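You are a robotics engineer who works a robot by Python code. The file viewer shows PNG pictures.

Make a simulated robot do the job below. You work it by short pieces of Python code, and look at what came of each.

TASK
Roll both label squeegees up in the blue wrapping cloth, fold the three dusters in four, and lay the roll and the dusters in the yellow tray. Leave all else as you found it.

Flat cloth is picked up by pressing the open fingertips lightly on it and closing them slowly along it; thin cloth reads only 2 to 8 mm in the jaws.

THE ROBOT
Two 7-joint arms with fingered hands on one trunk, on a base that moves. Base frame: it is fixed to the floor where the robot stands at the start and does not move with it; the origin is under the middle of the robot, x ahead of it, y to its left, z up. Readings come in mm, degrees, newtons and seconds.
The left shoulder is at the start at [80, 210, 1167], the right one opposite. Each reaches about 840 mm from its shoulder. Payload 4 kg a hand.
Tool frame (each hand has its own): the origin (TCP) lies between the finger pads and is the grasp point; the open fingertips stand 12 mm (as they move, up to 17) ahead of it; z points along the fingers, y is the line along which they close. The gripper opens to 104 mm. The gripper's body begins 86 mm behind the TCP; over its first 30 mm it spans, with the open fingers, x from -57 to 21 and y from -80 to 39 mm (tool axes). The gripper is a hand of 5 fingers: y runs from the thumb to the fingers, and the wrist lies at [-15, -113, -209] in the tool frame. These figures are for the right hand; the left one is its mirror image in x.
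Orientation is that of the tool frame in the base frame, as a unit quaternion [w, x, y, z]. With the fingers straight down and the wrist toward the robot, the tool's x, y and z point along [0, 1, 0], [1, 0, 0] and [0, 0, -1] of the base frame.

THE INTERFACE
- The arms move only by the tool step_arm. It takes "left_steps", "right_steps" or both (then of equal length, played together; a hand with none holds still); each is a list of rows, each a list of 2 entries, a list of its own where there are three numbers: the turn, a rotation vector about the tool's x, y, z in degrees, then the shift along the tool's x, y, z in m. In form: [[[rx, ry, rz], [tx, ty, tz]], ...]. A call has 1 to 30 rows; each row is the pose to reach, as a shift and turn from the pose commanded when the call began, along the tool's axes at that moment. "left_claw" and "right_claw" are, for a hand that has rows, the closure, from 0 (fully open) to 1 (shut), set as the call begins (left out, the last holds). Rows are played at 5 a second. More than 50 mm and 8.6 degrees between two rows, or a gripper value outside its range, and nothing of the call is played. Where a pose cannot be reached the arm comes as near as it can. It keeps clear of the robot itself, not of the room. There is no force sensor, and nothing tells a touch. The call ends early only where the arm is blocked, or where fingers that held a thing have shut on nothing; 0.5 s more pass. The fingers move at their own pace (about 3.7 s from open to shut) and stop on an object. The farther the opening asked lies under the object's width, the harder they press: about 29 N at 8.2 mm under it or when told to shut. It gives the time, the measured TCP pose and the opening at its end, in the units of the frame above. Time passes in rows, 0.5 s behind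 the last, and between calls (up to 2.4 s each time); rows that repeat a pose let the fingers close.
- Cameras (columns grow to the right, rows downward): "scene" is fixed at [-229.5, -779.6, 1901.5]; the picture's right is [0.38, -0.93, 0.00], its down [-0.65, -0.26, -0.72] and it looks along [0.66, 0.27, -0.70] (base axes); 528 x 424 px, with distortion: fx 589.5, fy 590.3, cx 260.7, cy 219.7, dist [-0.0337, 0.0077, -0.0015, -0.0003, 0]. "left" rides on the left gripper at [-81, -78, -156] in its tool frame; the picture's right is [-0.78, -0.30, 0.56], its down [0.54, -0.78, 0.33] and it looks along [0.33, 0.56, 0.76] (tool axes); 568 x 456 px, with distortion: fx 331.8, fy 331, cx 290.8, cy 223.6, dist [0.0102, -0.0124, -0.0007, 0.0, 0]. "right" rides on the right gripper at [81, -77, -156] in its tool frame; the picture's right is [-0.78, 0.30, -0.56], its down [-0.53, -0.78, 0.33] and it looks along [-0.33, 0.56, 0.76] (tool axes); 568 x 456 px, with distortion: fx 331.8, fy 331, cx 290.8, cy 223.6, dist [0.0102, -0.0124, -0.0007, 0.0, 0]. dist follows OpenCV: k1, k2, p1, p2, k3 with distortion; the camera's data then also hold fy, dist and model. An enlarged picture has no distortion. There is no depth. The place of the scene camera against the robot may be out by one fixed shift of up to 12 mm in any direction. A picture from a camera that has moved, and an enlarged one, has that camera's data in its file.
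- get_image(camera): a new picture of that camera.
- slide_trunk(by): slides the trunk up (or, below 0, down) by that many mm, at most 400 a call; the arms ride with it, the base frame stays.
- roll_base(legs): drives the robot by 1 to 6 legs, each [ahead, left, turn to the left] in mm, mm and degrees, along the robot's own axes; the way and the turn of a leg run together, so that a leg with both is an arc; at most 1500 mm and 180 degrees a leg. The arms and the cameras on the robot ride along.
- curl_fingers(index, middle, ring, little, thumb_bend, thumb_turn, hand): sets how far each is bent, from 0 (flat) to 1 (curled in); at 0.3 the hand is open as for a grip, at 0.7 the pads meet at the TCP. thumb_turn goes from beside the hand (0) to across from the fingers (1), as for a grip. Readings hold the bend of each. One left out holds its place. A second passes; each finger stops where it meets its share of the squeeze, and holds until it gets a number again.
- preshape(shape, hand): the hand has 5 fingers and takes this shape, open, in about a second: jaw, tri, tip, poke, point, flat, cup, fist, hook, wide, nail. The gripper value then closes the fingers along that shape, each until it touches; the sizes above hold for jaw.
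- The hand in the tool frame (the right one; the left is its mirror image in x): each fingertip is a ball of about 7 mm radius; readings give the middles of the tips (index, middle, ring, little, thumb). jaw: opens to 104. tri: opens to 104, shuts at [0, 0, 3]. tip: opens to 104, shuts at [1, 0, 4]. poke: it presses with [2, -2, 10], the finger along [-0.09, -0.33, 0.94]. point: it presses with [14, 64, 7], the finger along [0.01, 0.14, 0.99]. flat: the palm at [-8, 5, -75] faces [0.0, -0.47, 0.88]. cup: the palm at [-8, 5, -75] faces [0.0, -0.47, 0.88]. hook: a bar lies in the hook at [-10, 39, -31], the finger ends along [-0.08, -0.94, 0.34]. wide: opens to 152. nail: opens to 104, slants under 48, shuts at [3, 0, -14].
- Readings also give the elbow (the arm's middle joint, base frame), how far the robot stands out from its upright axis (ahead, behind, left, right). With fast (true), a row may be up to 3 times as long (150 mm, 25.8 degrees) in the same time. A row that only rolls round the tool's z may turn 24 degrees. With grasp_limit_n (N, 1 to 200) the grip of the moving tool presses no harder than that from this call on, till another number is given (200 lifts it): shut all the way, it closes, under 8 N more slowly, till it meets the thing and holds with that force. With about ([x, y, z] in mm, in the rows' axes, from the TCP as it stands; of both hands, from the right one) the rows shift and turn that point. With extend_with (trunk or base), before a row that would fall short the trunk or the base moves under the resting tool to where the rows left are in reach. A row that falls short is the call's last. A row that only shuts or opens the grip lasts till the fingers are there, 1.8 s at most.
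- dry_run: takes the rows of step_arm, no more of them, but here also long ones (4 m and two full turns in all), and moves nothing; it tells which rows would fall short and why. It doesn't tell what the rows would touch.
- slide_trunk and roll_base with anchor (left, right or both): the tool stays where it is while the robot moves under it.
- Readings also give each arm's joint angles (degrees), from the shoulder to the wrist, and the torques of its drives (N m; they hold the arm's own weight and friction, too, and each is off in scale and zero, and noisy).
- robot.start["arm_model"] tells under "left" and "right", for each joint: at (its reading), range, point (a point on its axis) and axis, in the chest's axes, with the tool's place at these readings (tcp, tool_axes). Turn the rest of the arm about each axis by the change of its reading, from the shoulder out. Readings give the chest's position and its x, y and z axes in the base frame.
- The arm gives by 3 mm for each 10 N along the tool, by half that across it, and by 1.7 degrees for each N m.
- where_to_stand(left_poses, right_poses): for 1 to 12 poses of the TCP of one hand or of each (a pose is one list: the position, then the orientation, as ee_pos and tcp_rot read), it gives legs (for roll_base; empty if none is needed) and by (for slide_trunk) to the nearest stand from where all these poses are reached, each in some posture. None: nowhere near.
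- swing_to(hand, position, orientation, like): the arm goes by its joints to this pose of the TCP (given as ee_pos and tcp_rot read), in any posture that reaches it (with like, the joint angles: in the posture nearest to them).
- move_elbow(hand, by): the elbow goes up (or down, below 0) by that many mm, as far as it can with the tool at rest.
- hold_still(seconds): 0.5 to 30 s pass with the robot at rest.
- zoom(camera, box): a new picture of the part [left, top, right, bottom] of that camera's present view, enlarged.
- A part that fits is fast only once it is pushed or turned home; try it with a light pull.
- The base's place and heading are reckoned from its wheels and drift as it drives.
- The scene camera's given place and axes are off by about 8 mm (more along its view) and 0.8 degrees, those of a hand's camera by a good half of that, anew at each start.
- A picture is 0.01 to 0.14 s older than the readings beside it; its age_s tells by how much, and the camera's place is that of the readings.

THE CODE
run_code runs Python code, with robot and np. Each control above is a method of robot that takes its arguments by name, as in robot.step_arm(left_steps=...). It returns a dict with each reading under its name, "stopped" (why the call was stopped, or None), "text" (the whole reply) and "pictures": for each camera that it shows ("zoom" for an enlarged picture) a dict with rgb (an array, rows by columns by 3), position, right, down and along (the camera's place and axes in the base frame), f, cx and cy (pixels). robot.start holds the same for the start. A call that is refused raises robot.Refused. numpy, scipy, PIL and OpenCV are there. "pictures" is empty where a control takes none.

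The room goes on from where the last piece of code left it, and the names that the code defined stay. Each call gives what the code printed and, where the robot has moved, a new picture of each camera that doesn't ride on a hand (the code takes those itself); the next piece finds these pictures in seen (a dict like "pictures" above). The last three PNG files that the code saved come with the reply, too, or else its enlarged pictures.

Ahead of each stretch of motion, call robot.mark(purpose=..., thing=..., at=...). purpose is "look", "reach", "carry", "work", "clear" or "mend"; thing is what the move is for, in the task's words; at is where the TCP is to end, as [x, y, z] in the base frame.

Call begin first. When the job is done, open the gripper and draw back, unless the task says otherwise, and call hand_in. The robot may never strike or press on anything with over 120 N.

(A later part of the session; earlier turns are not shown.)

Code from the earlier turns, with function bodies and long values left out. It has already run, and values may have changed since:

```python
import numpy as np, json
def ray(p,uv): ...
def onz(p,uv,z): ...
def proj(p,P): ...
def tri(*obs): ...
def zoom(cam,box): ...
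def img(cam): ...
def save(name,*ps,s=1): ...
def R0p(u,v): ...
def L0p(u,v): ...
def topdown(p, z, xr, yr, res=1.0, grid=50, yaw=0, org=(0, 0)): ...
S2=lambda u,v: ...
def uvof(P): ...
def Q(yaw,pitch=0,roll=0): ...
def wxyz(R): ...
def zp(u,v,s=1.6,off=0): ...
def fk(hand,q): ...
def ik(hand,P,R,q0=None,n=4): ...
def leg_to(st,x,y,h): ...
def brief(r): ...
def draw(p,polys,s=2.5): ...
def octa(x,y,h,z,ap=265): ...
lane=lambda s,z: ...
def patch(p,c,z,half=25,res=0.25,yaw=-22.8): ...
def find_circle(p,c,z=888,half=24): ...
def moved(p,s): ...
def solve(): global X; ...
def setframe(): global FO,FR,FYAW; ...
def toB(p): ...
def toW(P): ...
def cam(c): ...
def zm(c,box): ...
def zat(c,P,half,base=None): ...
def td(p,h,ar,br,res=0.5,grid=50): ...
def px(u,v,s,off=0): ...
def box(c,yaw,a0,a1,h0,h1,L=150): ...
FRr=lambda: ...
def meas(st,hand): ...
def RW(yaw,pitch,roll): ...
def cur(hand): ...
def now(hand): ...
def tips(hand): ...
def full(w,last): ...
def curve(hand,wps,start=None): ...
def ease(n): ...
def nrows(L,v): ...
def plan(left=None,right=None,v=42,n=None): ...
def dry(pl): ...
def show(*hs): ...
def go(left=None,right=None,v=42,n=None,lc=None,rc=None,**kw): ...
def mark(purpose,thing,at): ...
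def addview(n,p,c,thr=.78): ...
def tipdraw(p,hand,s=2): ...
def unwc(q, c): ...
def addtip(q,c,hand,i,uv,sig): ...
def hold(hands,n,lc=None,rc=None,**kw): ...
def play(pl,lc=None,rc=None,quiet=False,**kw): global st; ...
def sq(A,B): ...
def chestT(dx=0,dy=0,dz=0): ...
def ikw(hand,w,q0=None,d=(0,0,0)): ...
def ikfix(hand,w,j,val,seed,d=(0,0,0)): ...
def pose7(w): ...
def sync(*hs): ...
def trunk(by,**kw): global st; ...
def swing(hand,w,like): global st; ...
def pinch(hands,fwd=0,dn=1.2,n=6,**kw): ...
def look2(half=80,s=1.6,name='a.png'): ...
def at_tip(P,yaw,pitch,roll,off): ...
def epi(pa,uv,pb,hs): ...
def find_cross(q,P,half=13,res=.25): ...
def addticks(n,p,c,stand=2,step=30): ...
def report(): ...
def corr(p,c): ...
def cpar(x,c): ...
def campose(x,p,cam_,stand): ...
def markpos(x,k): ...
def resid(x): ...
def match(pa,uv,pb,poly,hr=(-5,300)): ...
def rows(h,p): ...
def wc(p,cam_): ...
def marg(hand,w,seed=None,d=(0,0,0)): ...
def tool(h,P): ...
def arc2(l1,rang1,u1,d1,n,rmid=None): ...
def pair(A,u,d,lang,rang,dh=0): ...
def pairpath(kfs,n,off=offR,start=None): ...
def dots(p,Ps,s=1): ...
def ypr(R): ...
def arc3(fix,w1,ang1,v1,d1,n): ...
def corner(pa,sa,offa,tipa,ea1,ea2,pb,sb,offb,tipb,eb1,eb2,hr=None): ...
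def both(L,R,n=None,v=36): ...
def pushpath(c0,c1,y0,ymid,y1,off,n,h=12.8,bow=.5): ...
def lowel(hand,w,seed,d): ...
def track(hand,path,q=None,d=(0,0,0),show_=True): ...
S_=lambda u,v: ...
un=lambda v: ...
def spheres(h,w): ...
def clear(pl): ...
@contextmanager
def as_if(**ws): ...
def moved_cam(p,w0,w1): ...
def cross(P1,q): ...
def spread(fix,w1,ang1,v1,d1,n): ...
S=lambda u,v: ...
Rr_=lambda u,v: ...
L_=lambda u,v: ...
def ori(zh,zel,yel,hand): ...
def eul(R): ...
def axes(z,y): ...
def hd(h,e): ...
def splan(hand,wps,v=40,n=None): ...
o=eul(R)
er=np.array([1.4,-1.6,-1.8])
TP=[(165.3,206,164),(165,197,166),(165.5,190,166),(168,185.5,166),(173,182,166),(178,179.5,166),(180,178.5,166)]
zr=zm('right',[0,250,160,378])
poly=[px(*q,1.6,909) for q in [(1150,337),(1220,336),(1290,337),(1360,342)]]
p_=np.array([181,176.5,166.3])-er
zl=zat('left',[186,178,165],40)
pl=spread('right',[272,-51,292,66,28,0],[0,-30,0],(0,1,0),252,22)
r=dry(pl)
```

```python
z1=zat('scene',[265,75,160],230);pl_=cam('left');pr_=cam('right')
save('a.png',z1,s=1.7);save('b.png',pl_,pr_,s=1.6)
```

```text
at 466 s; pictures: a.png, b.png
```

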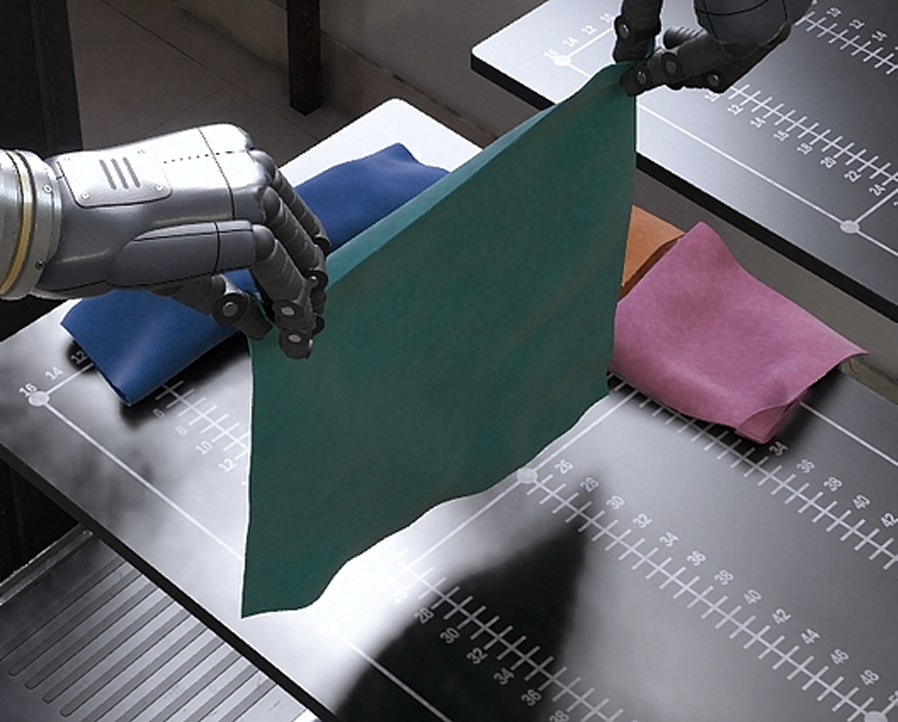

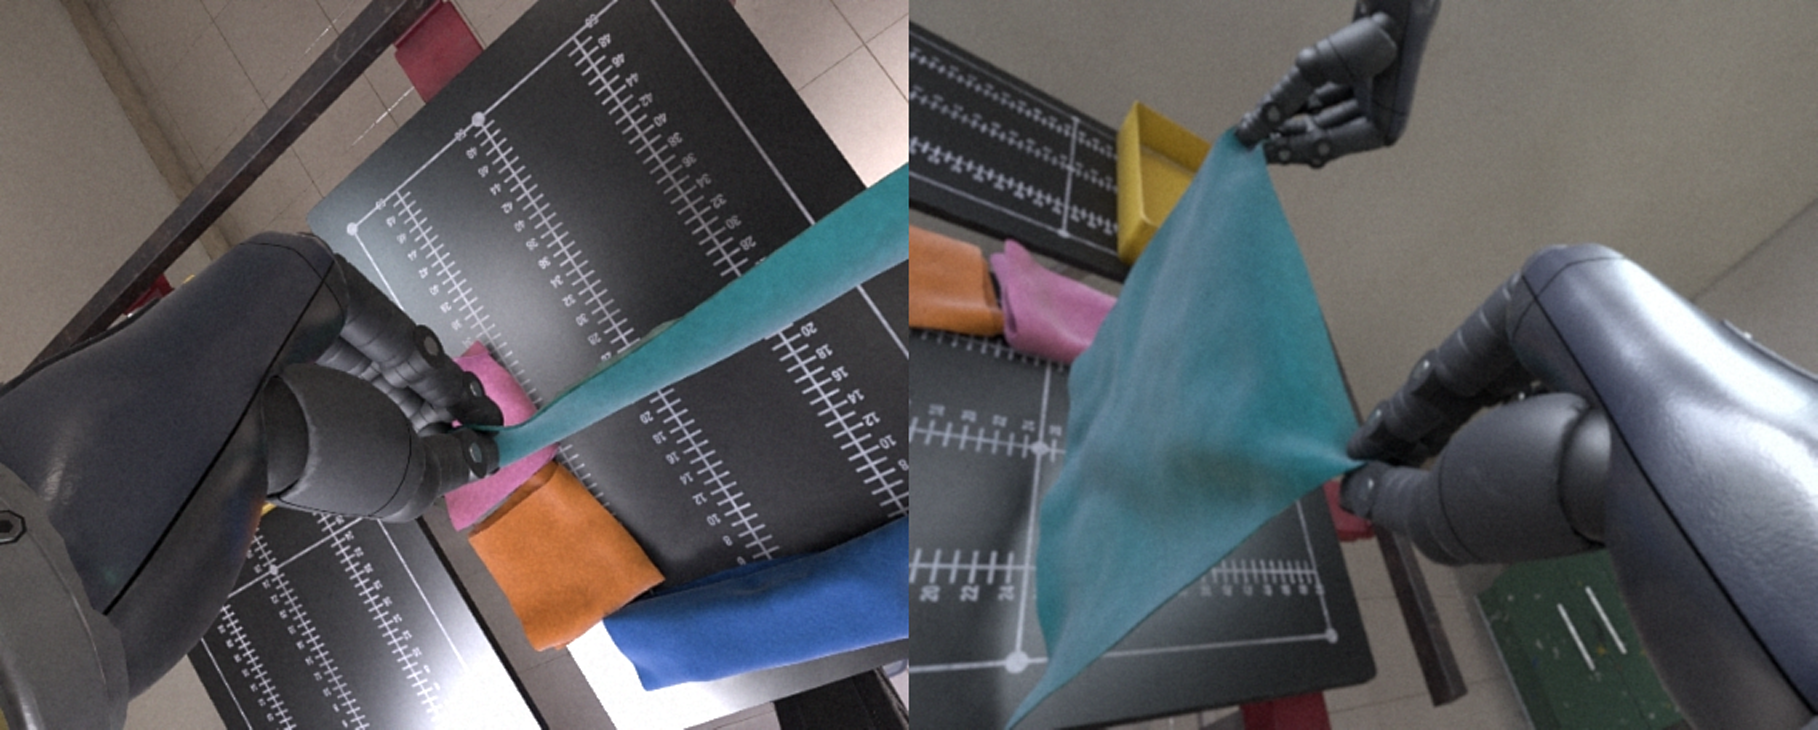

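```python
print('BR',tri((z1,px(242,617,1.7)),(pr_,px(1003,730,1.6,909))))
print('BL',tri((z1,px(609,392,1.7)),(pr_,px(1069,377,1.6,909))))
poly=[px(*q,1.6,909) for q in [(1003,730),(1050,668),(1040,620),(1036,550),(1040,500),(1066,465),(1072,410),(1069,377)]]
for q in [(305,607),(345,565),(430,512),(510,478),(560,433)]: print(match(z1,px(*q,1.7),pr_,poly,(-10,90)))
save('a.png',zat('scene',[270,-10,285],70),zat('right',[272,0,285],80),s=1.6)
```

```text
BR (array([234. , -47.2,  37.2]), [0.8, 0.8])
BL (array([256.1, 221. ,  26.2]), [2.9, 2.9])
(array([253.1, -20.3,  38. ]), np.float64(0.2))
(array([246.3,  16. ,  36.5]), np.float64(0.1))
(array([244.5,  84.2,  24. ]), np.float64(0.2))
(array([259.1, 134.2,  24.8]), np.float64(0.3))
(array([258.7, 176.6,  30. ]), np.float64(0.1))
at 466 s; pictures: a.png
```

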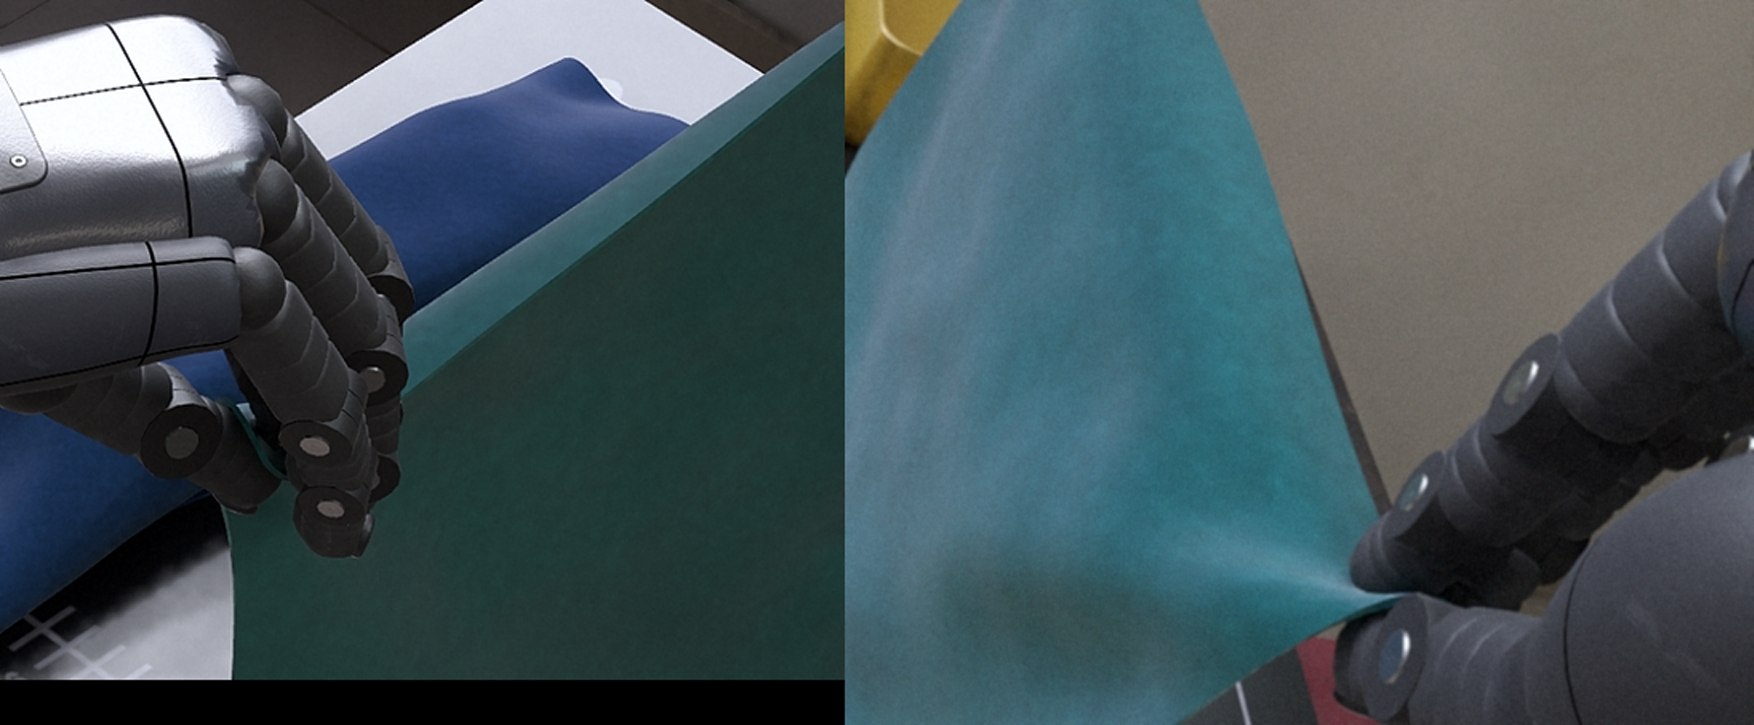

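```python
AH=[(268,268),(240,252),(205,240),(170,226),(132,200),(100,160),(82,120)]
bR,bL=-59,195.5
pl=plan(left=[[a,bL,h+1.5,0,-30,0] for a,h in AH],right=[[a,bR,h-(3 if h>200 else 0),66,28,0] for a,h in AH],n=18)
r=dry(pl);print('short' in r['text'],clear(pl)[-1]);track('left',pl['left'][::2]);track('right',pl['right'][::2]);
if 'short' not in r['text']:
    mark('work','teal duster',pl['left'][-1]);play(pl)
    z1=zat('scene',[150,70,40],200);pl_=cam('left');pr_=cam('right')
    save('a.png',z1,s=1.7);save('b.png',pl_,pr_,s=1.6)
```

```text
every row is in reach
left fingertips at the last pose, as now bent (base frame): [[773.0, -355.0, 996.0], [791.0, -359.0, 998.0], [805.0, -366.0, 1002.0], [817.0, -379.0, 1012.0], [783.0, -349.0, 1003.0]]
right fingertips at the last pose, as now bent (base frame): [[551.0, -262.0, 1000.0], [542.0, -273.0, 1000.0], [527.0, -280.0, 1003.0], [513.0, -289.0, 1015.0], [540.0, -257.0, 994.0]]
False 161.0
left lowest elbow [ 63. 493. 463.] last [ 63. 493. 463.] [  -1.  101. -109.   87.   95.  -71.   83.]
right lowest elbow [-211.  -94.  133.] last [-211.  -94.  133.] [  90.   29.  -47.   91.   92. -109.  -75.]
t=470.3 left now [ 83.5 192.4 119.5  -0.  -30.1   0.3] err [ 1.5 -3.1 -2. ] open 0.0
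t=470.3 right now [ 81.8 -59.  120.   66.1  27.7   0.2] err [-0.2 -0.   0. ] open 0.0
at 470 s; pictures: scene, a.png, b.png
```

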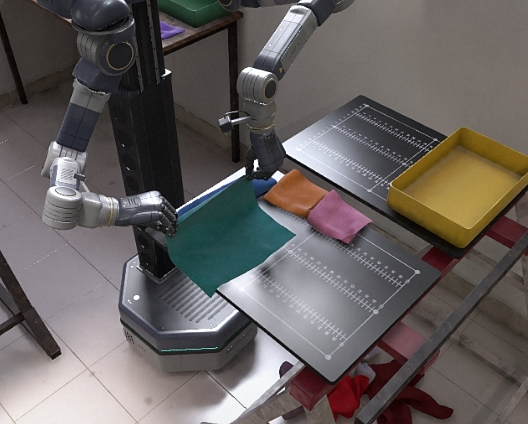

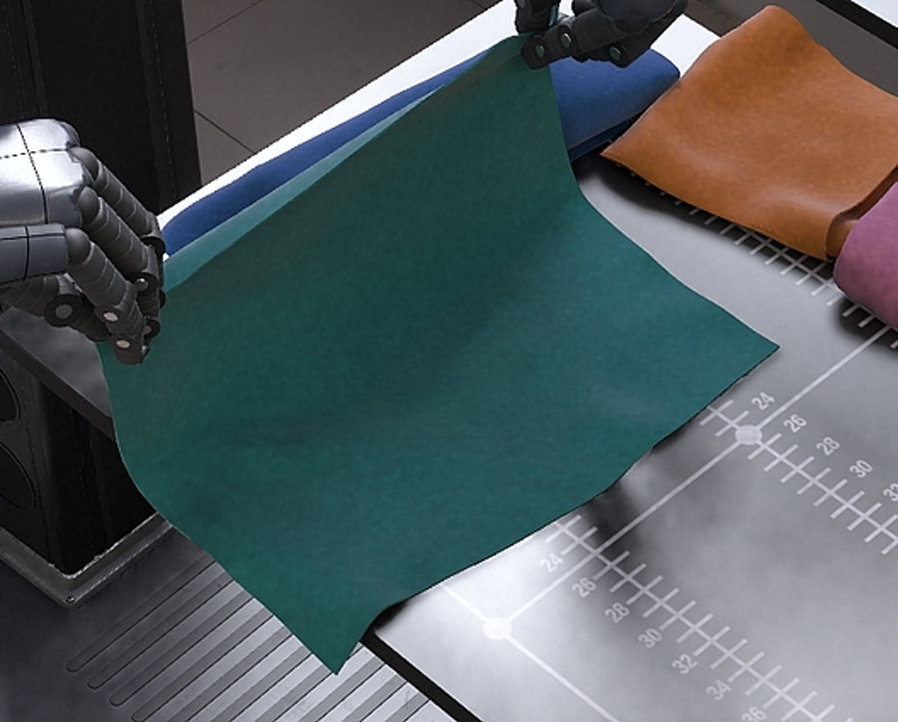

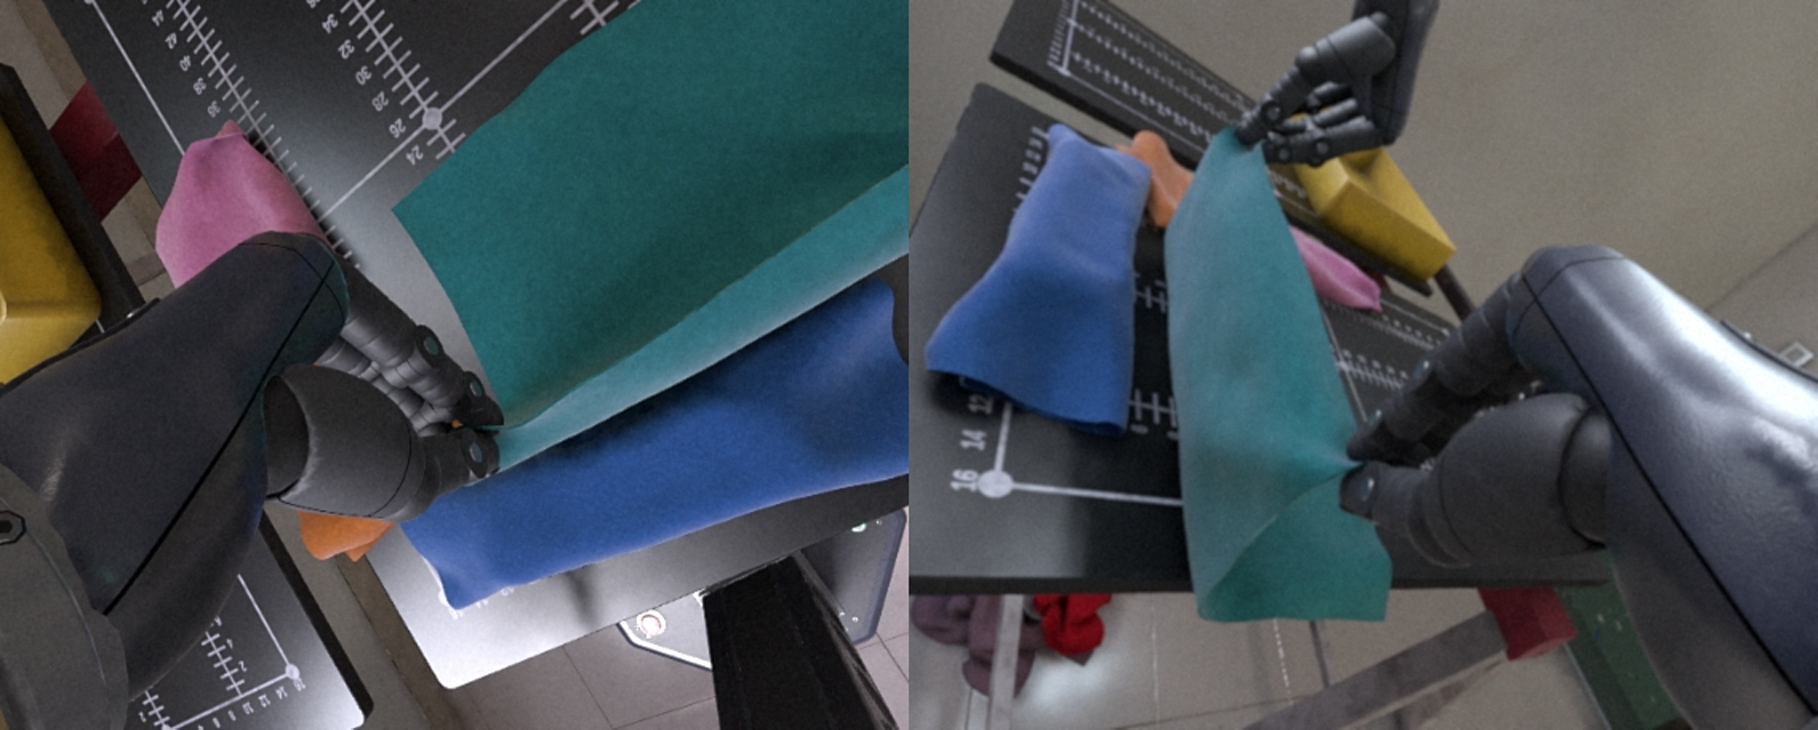

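```python
print('BL',tri((z1,px(779,347,1.7)),(pl_,px(392,208,1.6))))
print('BR',tri((z1,px(337,674,1.7)),(pr_,px(1385,620,1.6,909))))
for q in [(779,347),(700,413),(600,497),(480,560),(385,605),(670,275),(590,205)]: print(q,np.round(onz(z1,px(*q,1.7),0)))
poly=[px(*q,1.7) for q in [(337,674),(290,632),(230,577),(170,525),(135,490),(120,450)]]
for q in [(1330,619),(1270,619),(1205,618)]: print(match(pr_,px(*q,1.6,909),z1,poly,(-60,30)))
print(tips('left'),tips('right'))
```

```text
BL (array([221.5, 211.7,  -1.3]), [0.8, 0.8])
BR (array([209.4, -57.7, -16.8]), [1.1, 1.1])
(779, 347) [222. 212.   0.]
(700, 413) [225. 154.   0.]
(600, 497) [229.  85.   0.]
(480, 560) [217.  22.   0.]
(385, 605) [206. -25.   0.]
(670, 275) [153. 211.   0.]
(590, 205) [ 91. 219.   0.]
(array([125.9, -75.1,  28.5]), np.float64(0.0))
(array([110.3, -64.6,   6.8]), np.float64(0.4))
(array([ 92.2, -52.4, -17.2]), np.float64(0.3))
[[ 84.7 185.7 112.9]
 [ 83.1 203.1 115.4]
 [ 84.2 219.3 119.4]
 [ 91.2 235.1 129.1]
 [ 75.6 192.3 120.2]] [[ 80.7 -54.7 118.2]
 [ 93.9 -58.9 116.5]
 [106.5 -70.  120.1]
 [119.5 -79.9 131.3]
 [ 79.7 -67.1 111.2]]
at 470 s; pictures: none, as the robot has not moved
```

```python
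AH=[(116,113),(156,91),(186,59),(204,33),(210,19)]
n_=len(AH)
Lw=[[a+5.5*(i+1)/n_,195.5+6.5*(i+1)/n_,h+2,0,-30,0] for i,(a,h) in enumerate(AH)]
Rw=[[a-6.5*(i+1)/n_,-59+4*(i+1)/n_,h-3*(i+1)/n_,66,28,0] for i,(a,h) in enumerate(AH)]
pl=plan(left=Lw,right=Rw,n=12)
r=dry(pl);print('short' in r['text'],clear(pl)[-1])
track('right',pl['right'][::2]);
if 'short' not in r['text']:
    mark('work','teal duster',pl['left'][-1]);play(pl)
    z1=zat('scene',[155,70,10],190);pl_=cam('left');pr_=cam('right')
    save('a.png',z1,s=1.7);save('b.png',pl_,pr_,s=1.6)
    print(tips('left'),tips('right'))
```

```text
every row is in reach
left fingertips at the last pose, as now bent (base frame): [[731.0, -481.0, 895.0], [748.0, -486.0, 898.0], [763.0, -493.0, 902.0], [775.0, -506.0, 911.0], [740.0, -476.0, 903.0]]
right fingertips at the last pose, as now bent (base frame): [[510.0, -376.0, 896.0], [501.0, -387.0, 896.0], [486.0, -394.0, 899.0], [472.0, -403.0, 910.0], [499.0, -371.0, 890.0]]
False 165.0
right lowest elbow [-230. -115.  147.] last [-144. -131.  164.] [ 69.  40. -53.  57.  96. -87. -95.]
t=473.2 left now [216.7 198.3  19.   -0.  -30.2   0.1] err [ 1.2 -3.7 -2. ] open 0.0
t=473.2 right now [202.5 -54.5  15.5  66.1  27.7   0.2] err [-1.   0.5 -0.5] open 0.0
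[[217.9 191.6  12.4]
 [216.3 209.1  14.9]
 [217.4 225.2  18.9]
 [224.4 241.   28.5]
 [208.8 198.2  19.7]] [[202.3 -48.8  13.6]
 [214.6 -54.4  12. ]
 [227.2 -65.4  15.6]
 [240.2 -75.4  26.8]
 [201.3 -59.9   7.8]]
at 473 s; pictures: scene, a.png, b.png
```

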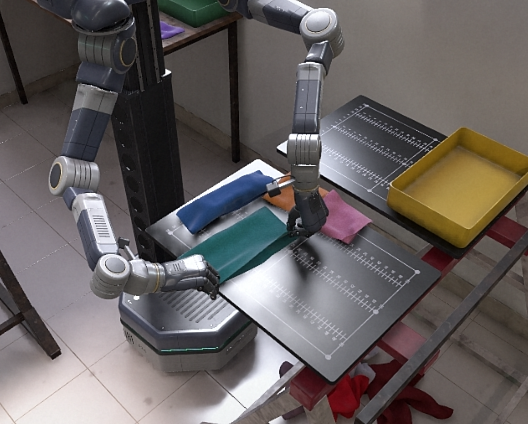

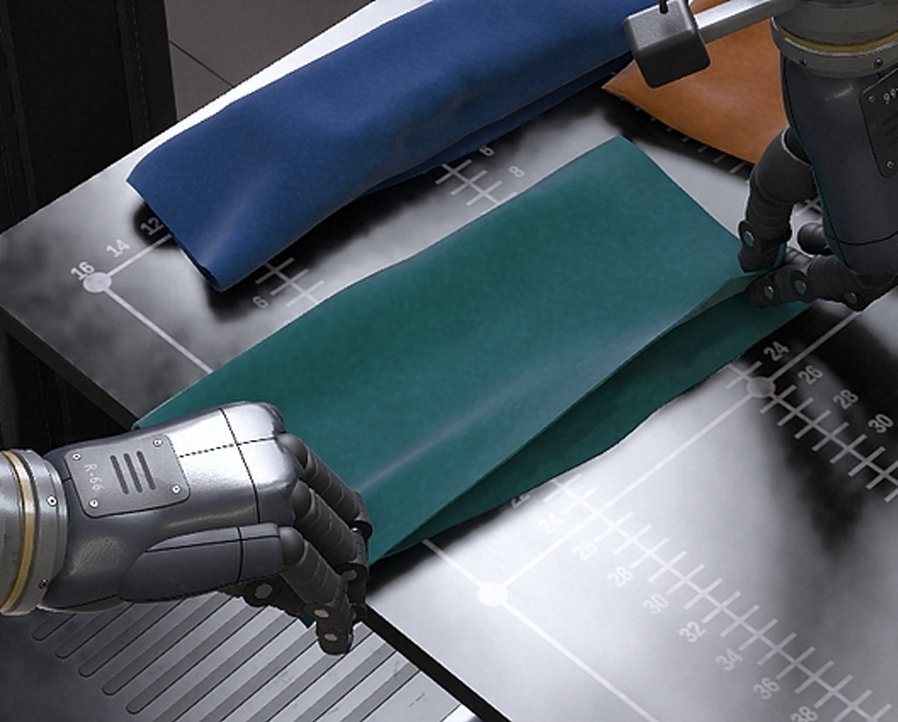

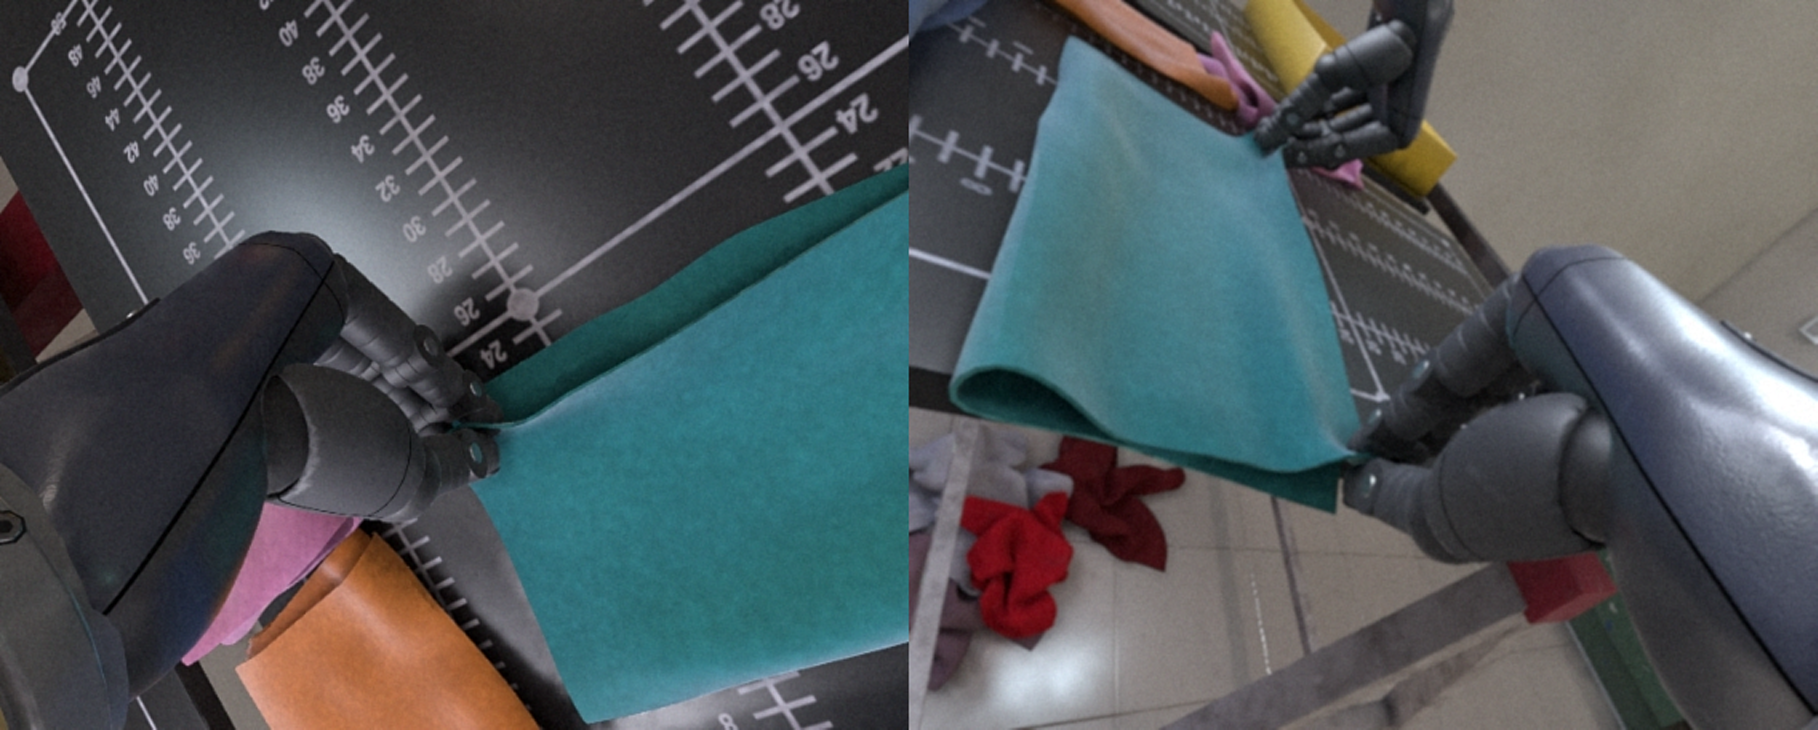

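```python
poly=[px(*q,1.7) for q in [(375,560),(430,520),(520,450),(600,385),(690,315),(750,285)]]
for q in [(600,376),(700,322),(800,257),(900,197)]: print('top',match(pl_,px(*q,1.6),z1,poly,(-5,60)))
for q in [(500,375),(640,298),(740,232),(900,166)]: print('low',np.round(onz(pl_,px(*q,1.6),0)))
print('lowBR',np.round(onz(pr_,px(1336,513,1.6,909),-17)))
```

```text
top (array([212.1, 147.5,  19.8]), np.float64(0.4))
top (array([210.4, 113.4,  15.5]), np.float64(0.1))
top (array([211.9,  81.6,  15.8]), np.float64(0.3))
top (array([211.8,  53.5,  14. ]), np.float64(0.1))
low [230. 183.   0.]
low [227. 124.   0.]
low [227.  88.   0.]
low [219.  44.   0.]
lowBR [209. -56. -17.]
at 473 s; pictures: none, as the robot has not moved
```

```python
p0={'left':np.array([[218.5,202,21,0,-30,0],[221.5,202,21,0,-30,0.]]),'right':np.array([[205.5,-55,16,66,28,0],[207.5,-55,16,66,28,0.]])}
L=np.array([[208,185,20],[209,185,21],[213,186,23],[222,188,25],[233,189,28],[239,191,42],[240,200,70],[230,220,100],[215,240,122]],float)+[13.5,17,2]
Rr=np.array([[207,-55,16],[207,-56,16],[206,-60,16],[203,-69,15],[198,-78,15],[188,-83,15],[172,-83,15],[157,-79,13],[149,-74,11]],float)
p1={'left':np.c_[L,np.zeros(9),np.r_[[-30]*5,-27,-22,-16,-10],np.zeros(9)],'right':np.c_[Rr,[66,66,66,67,69,73,78,83,85],np.r_[28,28,28,28,28,29,31,33,34],np.zeros(9)]}
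r=dry({k:np.vstack([p0[k],p1[k]]) for k in p0});print('short' in r['text'])
if 'short' not in r['text']:
    mark('work','teal duster',p0['left'][-1]);play(p0,quiet=True)
    mark('clear','teal duster',p1['right'][-1]);play(p1,lc=.7,rc=.4)
    z1=zat('scene',[150,70,10],190);pl_=cam('left');pr_=cam('right')
    save('a.png',z1,s=1.7);save('b.png',pl_,pr_,s=1.6)
```

```text
every row is in reach
left fingertips at the last pose, as now bent (base frame): [[776.0, -516.0, 999.0], [794.0, -520.0, 1001.0], [809.0, -525.0, 1005.0], [822.0, -535.0, 1017.0], [786.0, -508.0, 1003.0]]
right fingertips at the last pose, as now bent (base frame): [[513.0, -317.0, 892.0], [507.0, -330.0, 891.0], [495.0, -342.0, 894.0], [484.0, -354.0, 905.0], [502.0, -316.0, 886.0]]
False
t=476.6 left now [230.6 254.4 121.8   0.3 -10.    0.5] err [ 2.1 -2.6 -2.2] open 33.8
t=476.6 right now [148.7 -75.6  10.1  85.1  33.9   0.2] err [-0.3 -1.6 -0.9] open 62.2
at 477 s; pictures: scene, a.png, b.png
```

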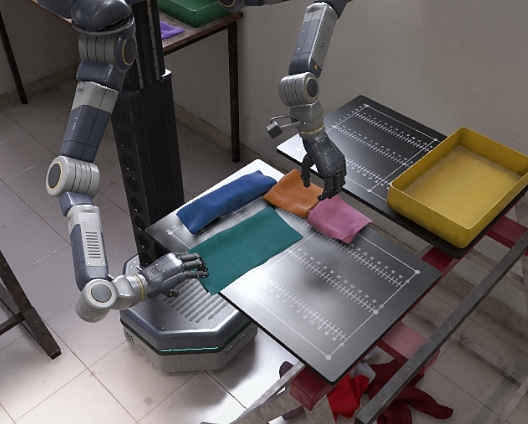

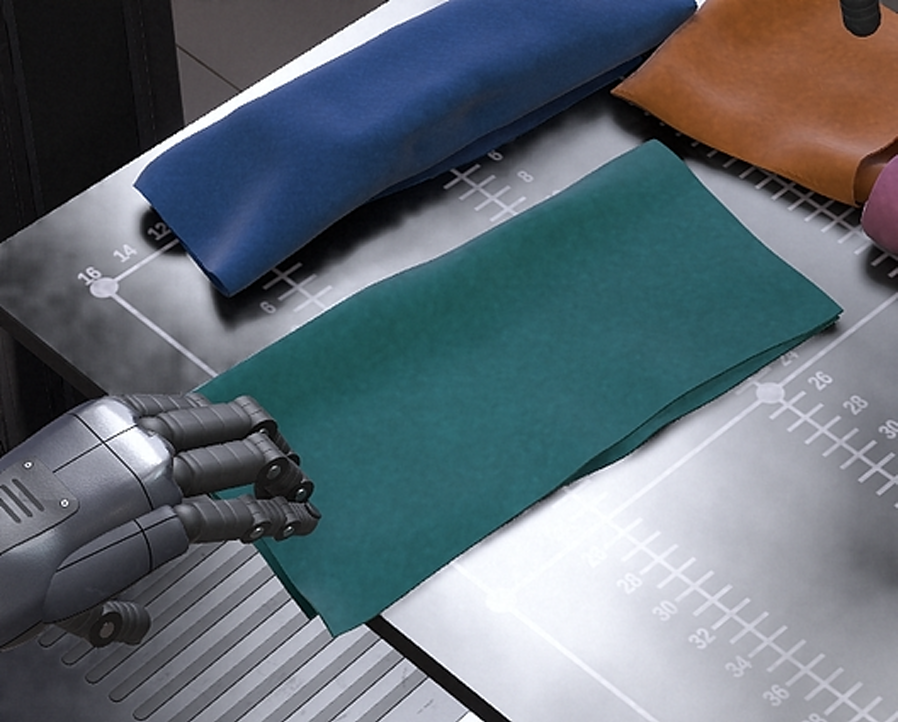

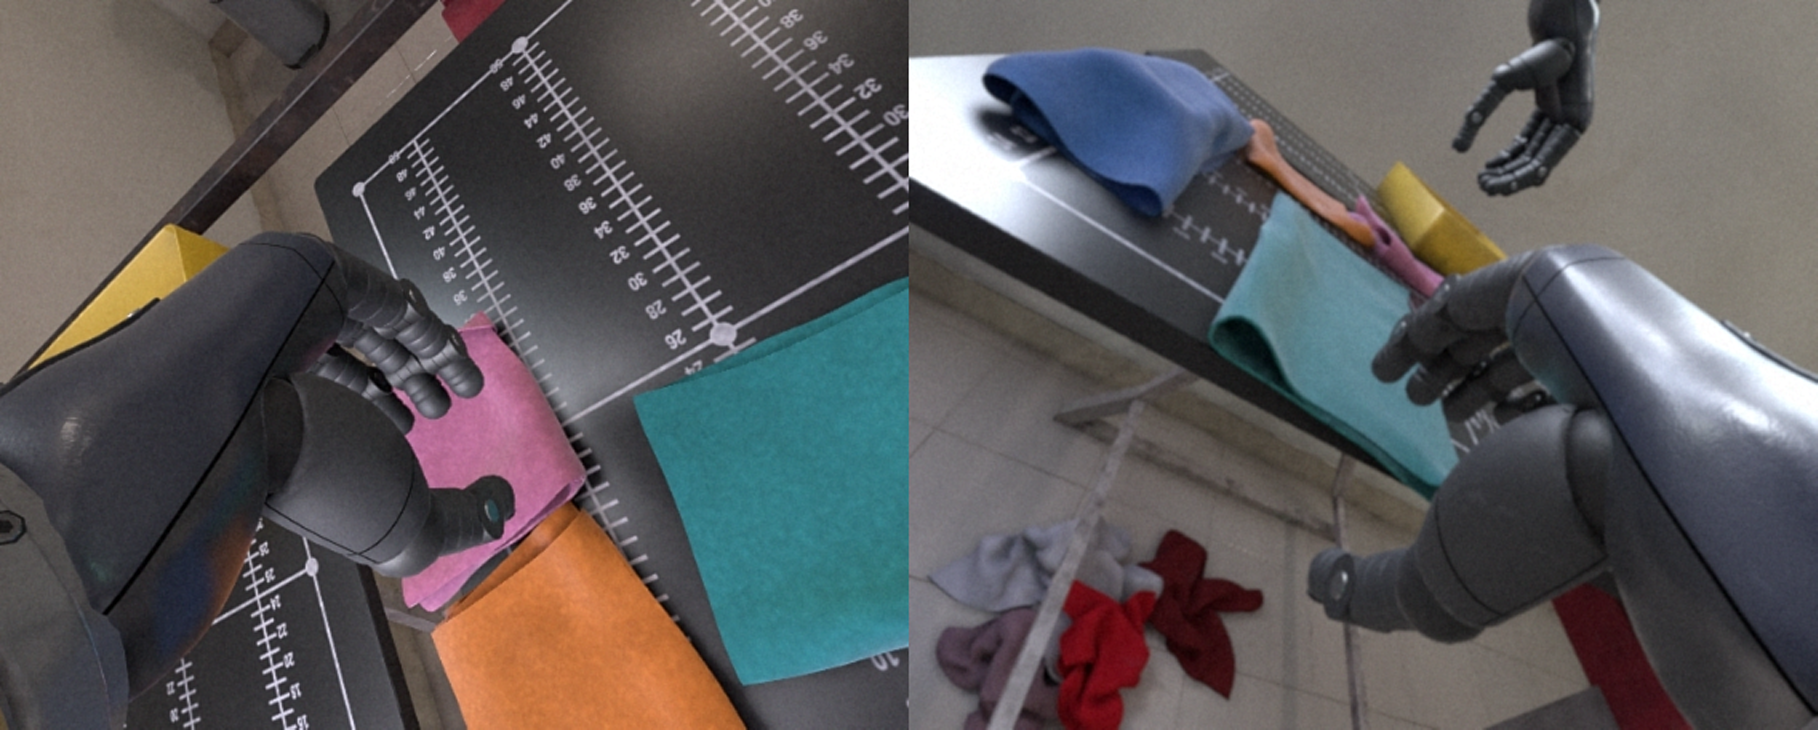

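```python
z3=zat('right',[140,-52,0],75);z4=zat('scene',[160,-40,0],90)
save('a.png',z4,z3,s=1.6)
poly=[px(*q,1.7) for q in [(308,616),(280,580),(255,543),(215,497),(170,455),(140,425)]]
for q in [(1210,343),(1260,380),(1320,422),(1380,465),(1425,497)]: print('low',match(pr_,px(*q,1.6,909),z1,poly,(-50,40)))
poly=[px(*q,1.7) for q in [(333,637),(312,607),(290,580),(262,542),(220,492),(170,445),(140,415)]]
for q in [(1228,318),(1268,348),(1300,400),(1370,446),(1430,490)]: print('top',match(pr_,px(*q,1.6,909),z1,poly,(-50,40)))
for q in [(636,395),(690,560),(742,686),(905,648),(740,347),(905,280)]: print(q,np.round(onz(pl_,px(*q,1.6),2)))
for q in [(380,615),(520,515),(200,392),(400,275)]: print(q,np.round(onz(z1,px(*q,1.7),4)))
```

```text
low (array([ 87.2, -41.2,  -1.5]), np.float64(0.1))
low (array([110.2, -41.1,  -5. ]), np.float64(0.2))
low (array([139.4, -43.7,  -7.2]), np.float64(0.1))
low (array([169.8, -50.1,  -8. ]), np.float64(0.3))
low (array([194.1, -54.7,  -8.8]), np.float64(0.1))
top (array([ 86.8, -44.1,  12. ]), np.float64(0.2))
top (array([104.2, -44.7,  10. ]), np.float64(0.3))
top (array([128.4, -39.9,  -5. ]), np.float64(0.2))
top (array([162.6, -46. ,  -4.8]), np.float64(0.3))
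top (array([195.3, -52.4,  -6. ]), np.float64(0.2))
(636, 395) [241. 212.   2.]
(690, 560) [159. 230.   2.]
(742, 686) [105. 237.   2.]
(905, 648) [100. 172.   2.]
(740, 347) [237. 157.   2.]
(905, 280) [228.  87.   2.]
(380, 615) [224. -41.   4.]
(520, 515) [226.  35.   4.]
(200, 392) [ 81. -13.   4.]
(400, 275) [90. 94.  4.]
at 477 s; pictures: a.png
```

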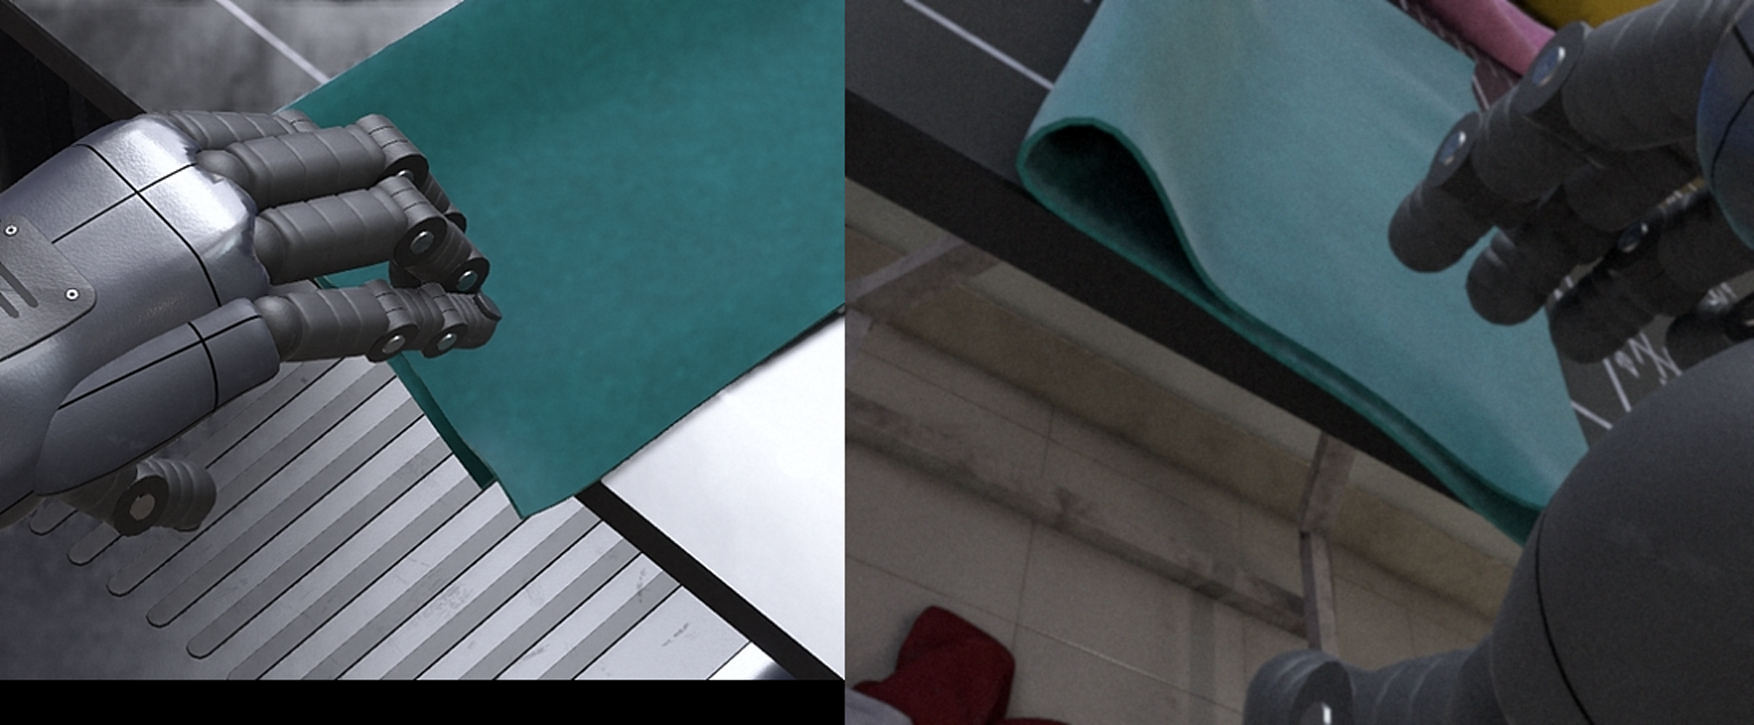

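```python
print([np.round(tool('right',t),1) for t in tips('right')])
f=lambda a,b,h,y=82:at_tip([a,b,h],y,42,0,[-2.5,38.5,3.6])
P0=f(155,-10,5.6);P1=f(153.3,-22.5,5.6);P2=f(153.3,-21,14)
pre=np.array([154.5,-24.5,0,82,42,0.])
A=plan(right=[f(155,-14,20),P0],n=6)['right']
B=np.array([P0]+[P0+(P1-P0)*t for t in (.3,.7,1,1)])
C=np.array([P1+(P2-P1)*.6,P2+[0,2,0,0,0,0],P2*.55+pre*.45,P2*.15+pre*.85,pre])
print(np.round(np.vstack([A,B,C])))
r=dry({'right':np.vstack([A,B,C])});print('short' in r['text'])
if 'short' not in r['text']:
    mark('work','teal duster',P1);play({'right':np.vstack([A,B,C])})
    print(tips('right'))
    z3=zat('right',[150,-52,-5],70);z4=zat('scene',[160,60,0],190)
    save('a.png',z4,z3,s=1.6)
```

```text
[array([ 5.4, 37.2,  3.8]), array([-10.7,  37. ,   4.2]), array([-26.6,  37.8,   0.2]), array([-41.5,  41.4, -11. ]), array([  0.7, -40.3,   2.6])]
[[149. -71.  11.  85.  35.   0.]
 [149. -65.  10.  84.  37.   0.]
 [148. -56.   7.  83.  40.   0.]
 [148. -46.  -1.  82.  42.   0.]
 [148. -41. -12.  82.  42.   0.]
 [148. -40. -17.  82.  42.   0.]
 [148. -40. -17.  82.  42.   0.]
 [148. -44. -17.  82.  42.   0.]
 [147. -49. -17.  82.  42.   0.]
 [147. -53. -17.  82.  42.   0.]
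 [147. -53. -17.  82.  42.   0.]
 [147. -52. -12.  82.  42.   0.]
 [147. -49.  -9.  82.  42.   0.]
 [150. -39.  -5.  82.  42.   0.]
 [153. -29.  -1.  82.  42.   0.]
 [154. -24.   0.  82.  42.   0.]]
every row is in reach
right fingertips at the last pose, as now bent (base frame): [[581.0, -351.0, 905.0], [573.0, -366.0, 905.0], [563.0, -379.0, 908.0], [550.0, -389.0, 919.0], [527.0, -327.0, 854.0]]
False
t=480.6 right now [153.8 -25.3  -0.1  82.1  41.7   0.1] err [-0.7 -0.8 -0.1] open 62.7
[[152.7   5.5  21.8]
 [168.7   3.4  21.4]
 [184.1  -0.9  24.8]
 [198.3  -7.7  35.6]
 [149.1 -53.3 -28.8]]
at 481 s; pictures: scene, a.png
```

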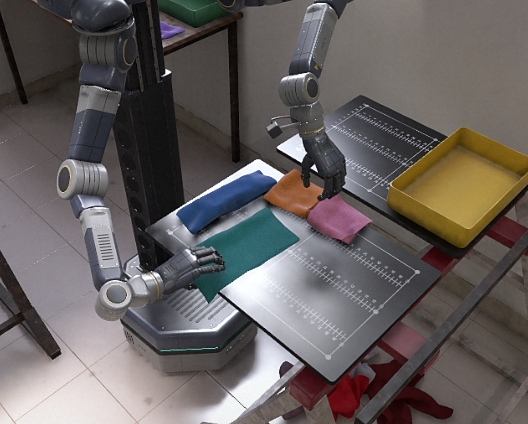

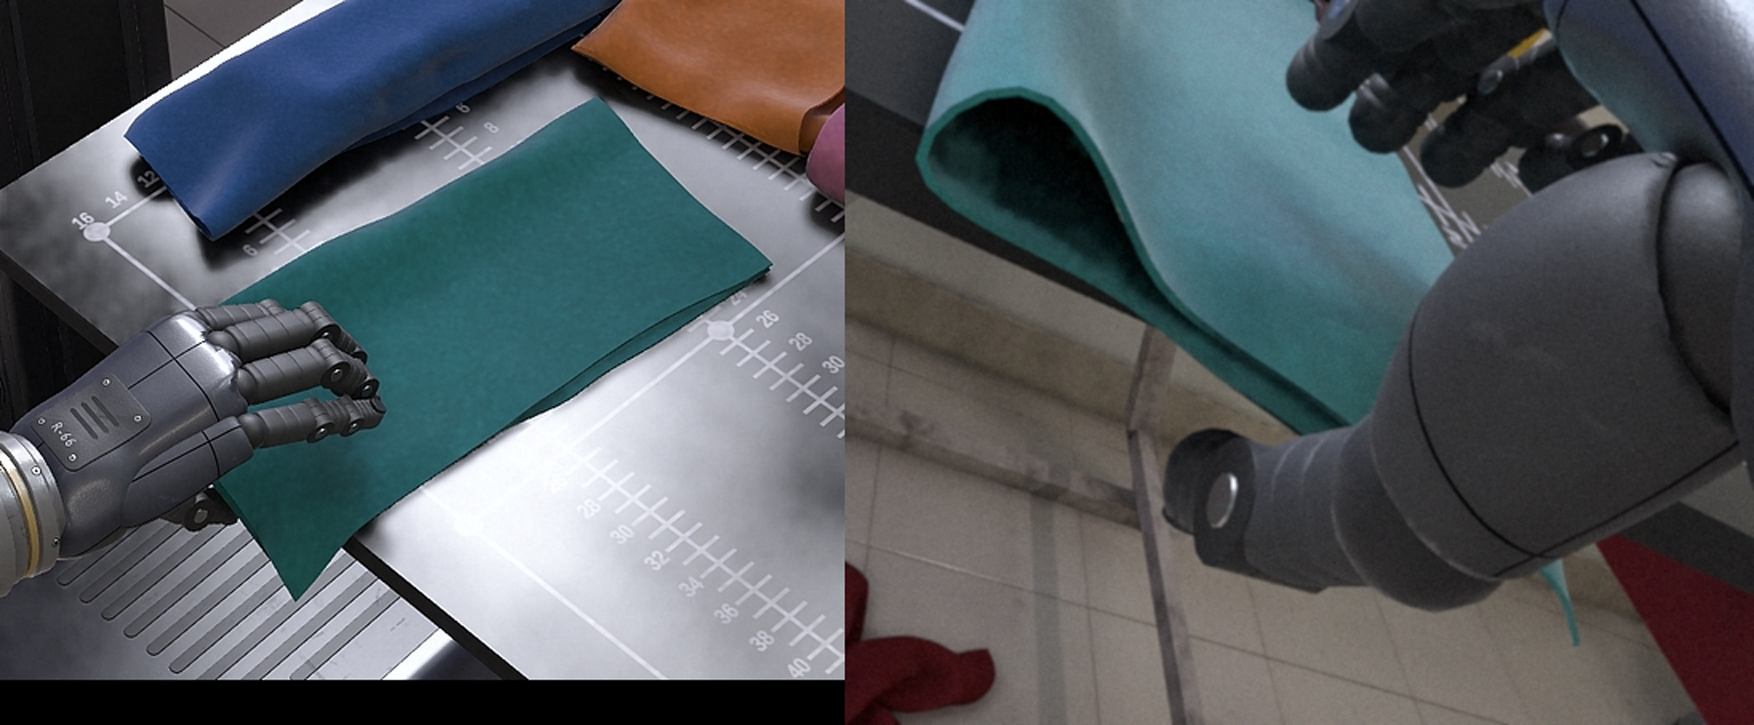

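```python
c=cur('right')+[0,2,0,0,0,0];e=np.array([152,-42.5,9.5,82,42,0])
pl={'right':np.array([c+(e-c)*min(1,(i+1)/11) for i in range(11)])}
mark('reach','teal duster',e);play(pl,rc=1,grasp_limit_n=10)
print(tips('right'))
z3=zat('right',[150,-45,5],70);z4=zat('scene',[160,60,0],190);pl_=cam('left')
save('a.png',z4,z3,s=1.6);save('b.png',pl_,s=1.6)
```

```text
t=485.5 right now [151.8 -43.6  11.   82.   41.9   0. ] err [-0.2 -1.1  1.5] open 0.0
[[145.2 -40.6   8.8]
 [161.2 -42.9   6.8]
 [178.8 -47.   11.3]
 [192.4 -56.5  20.3]
 [151.  -54.5  -1.2]]
at 486 s; pictures: scene, a.png, b.png
```

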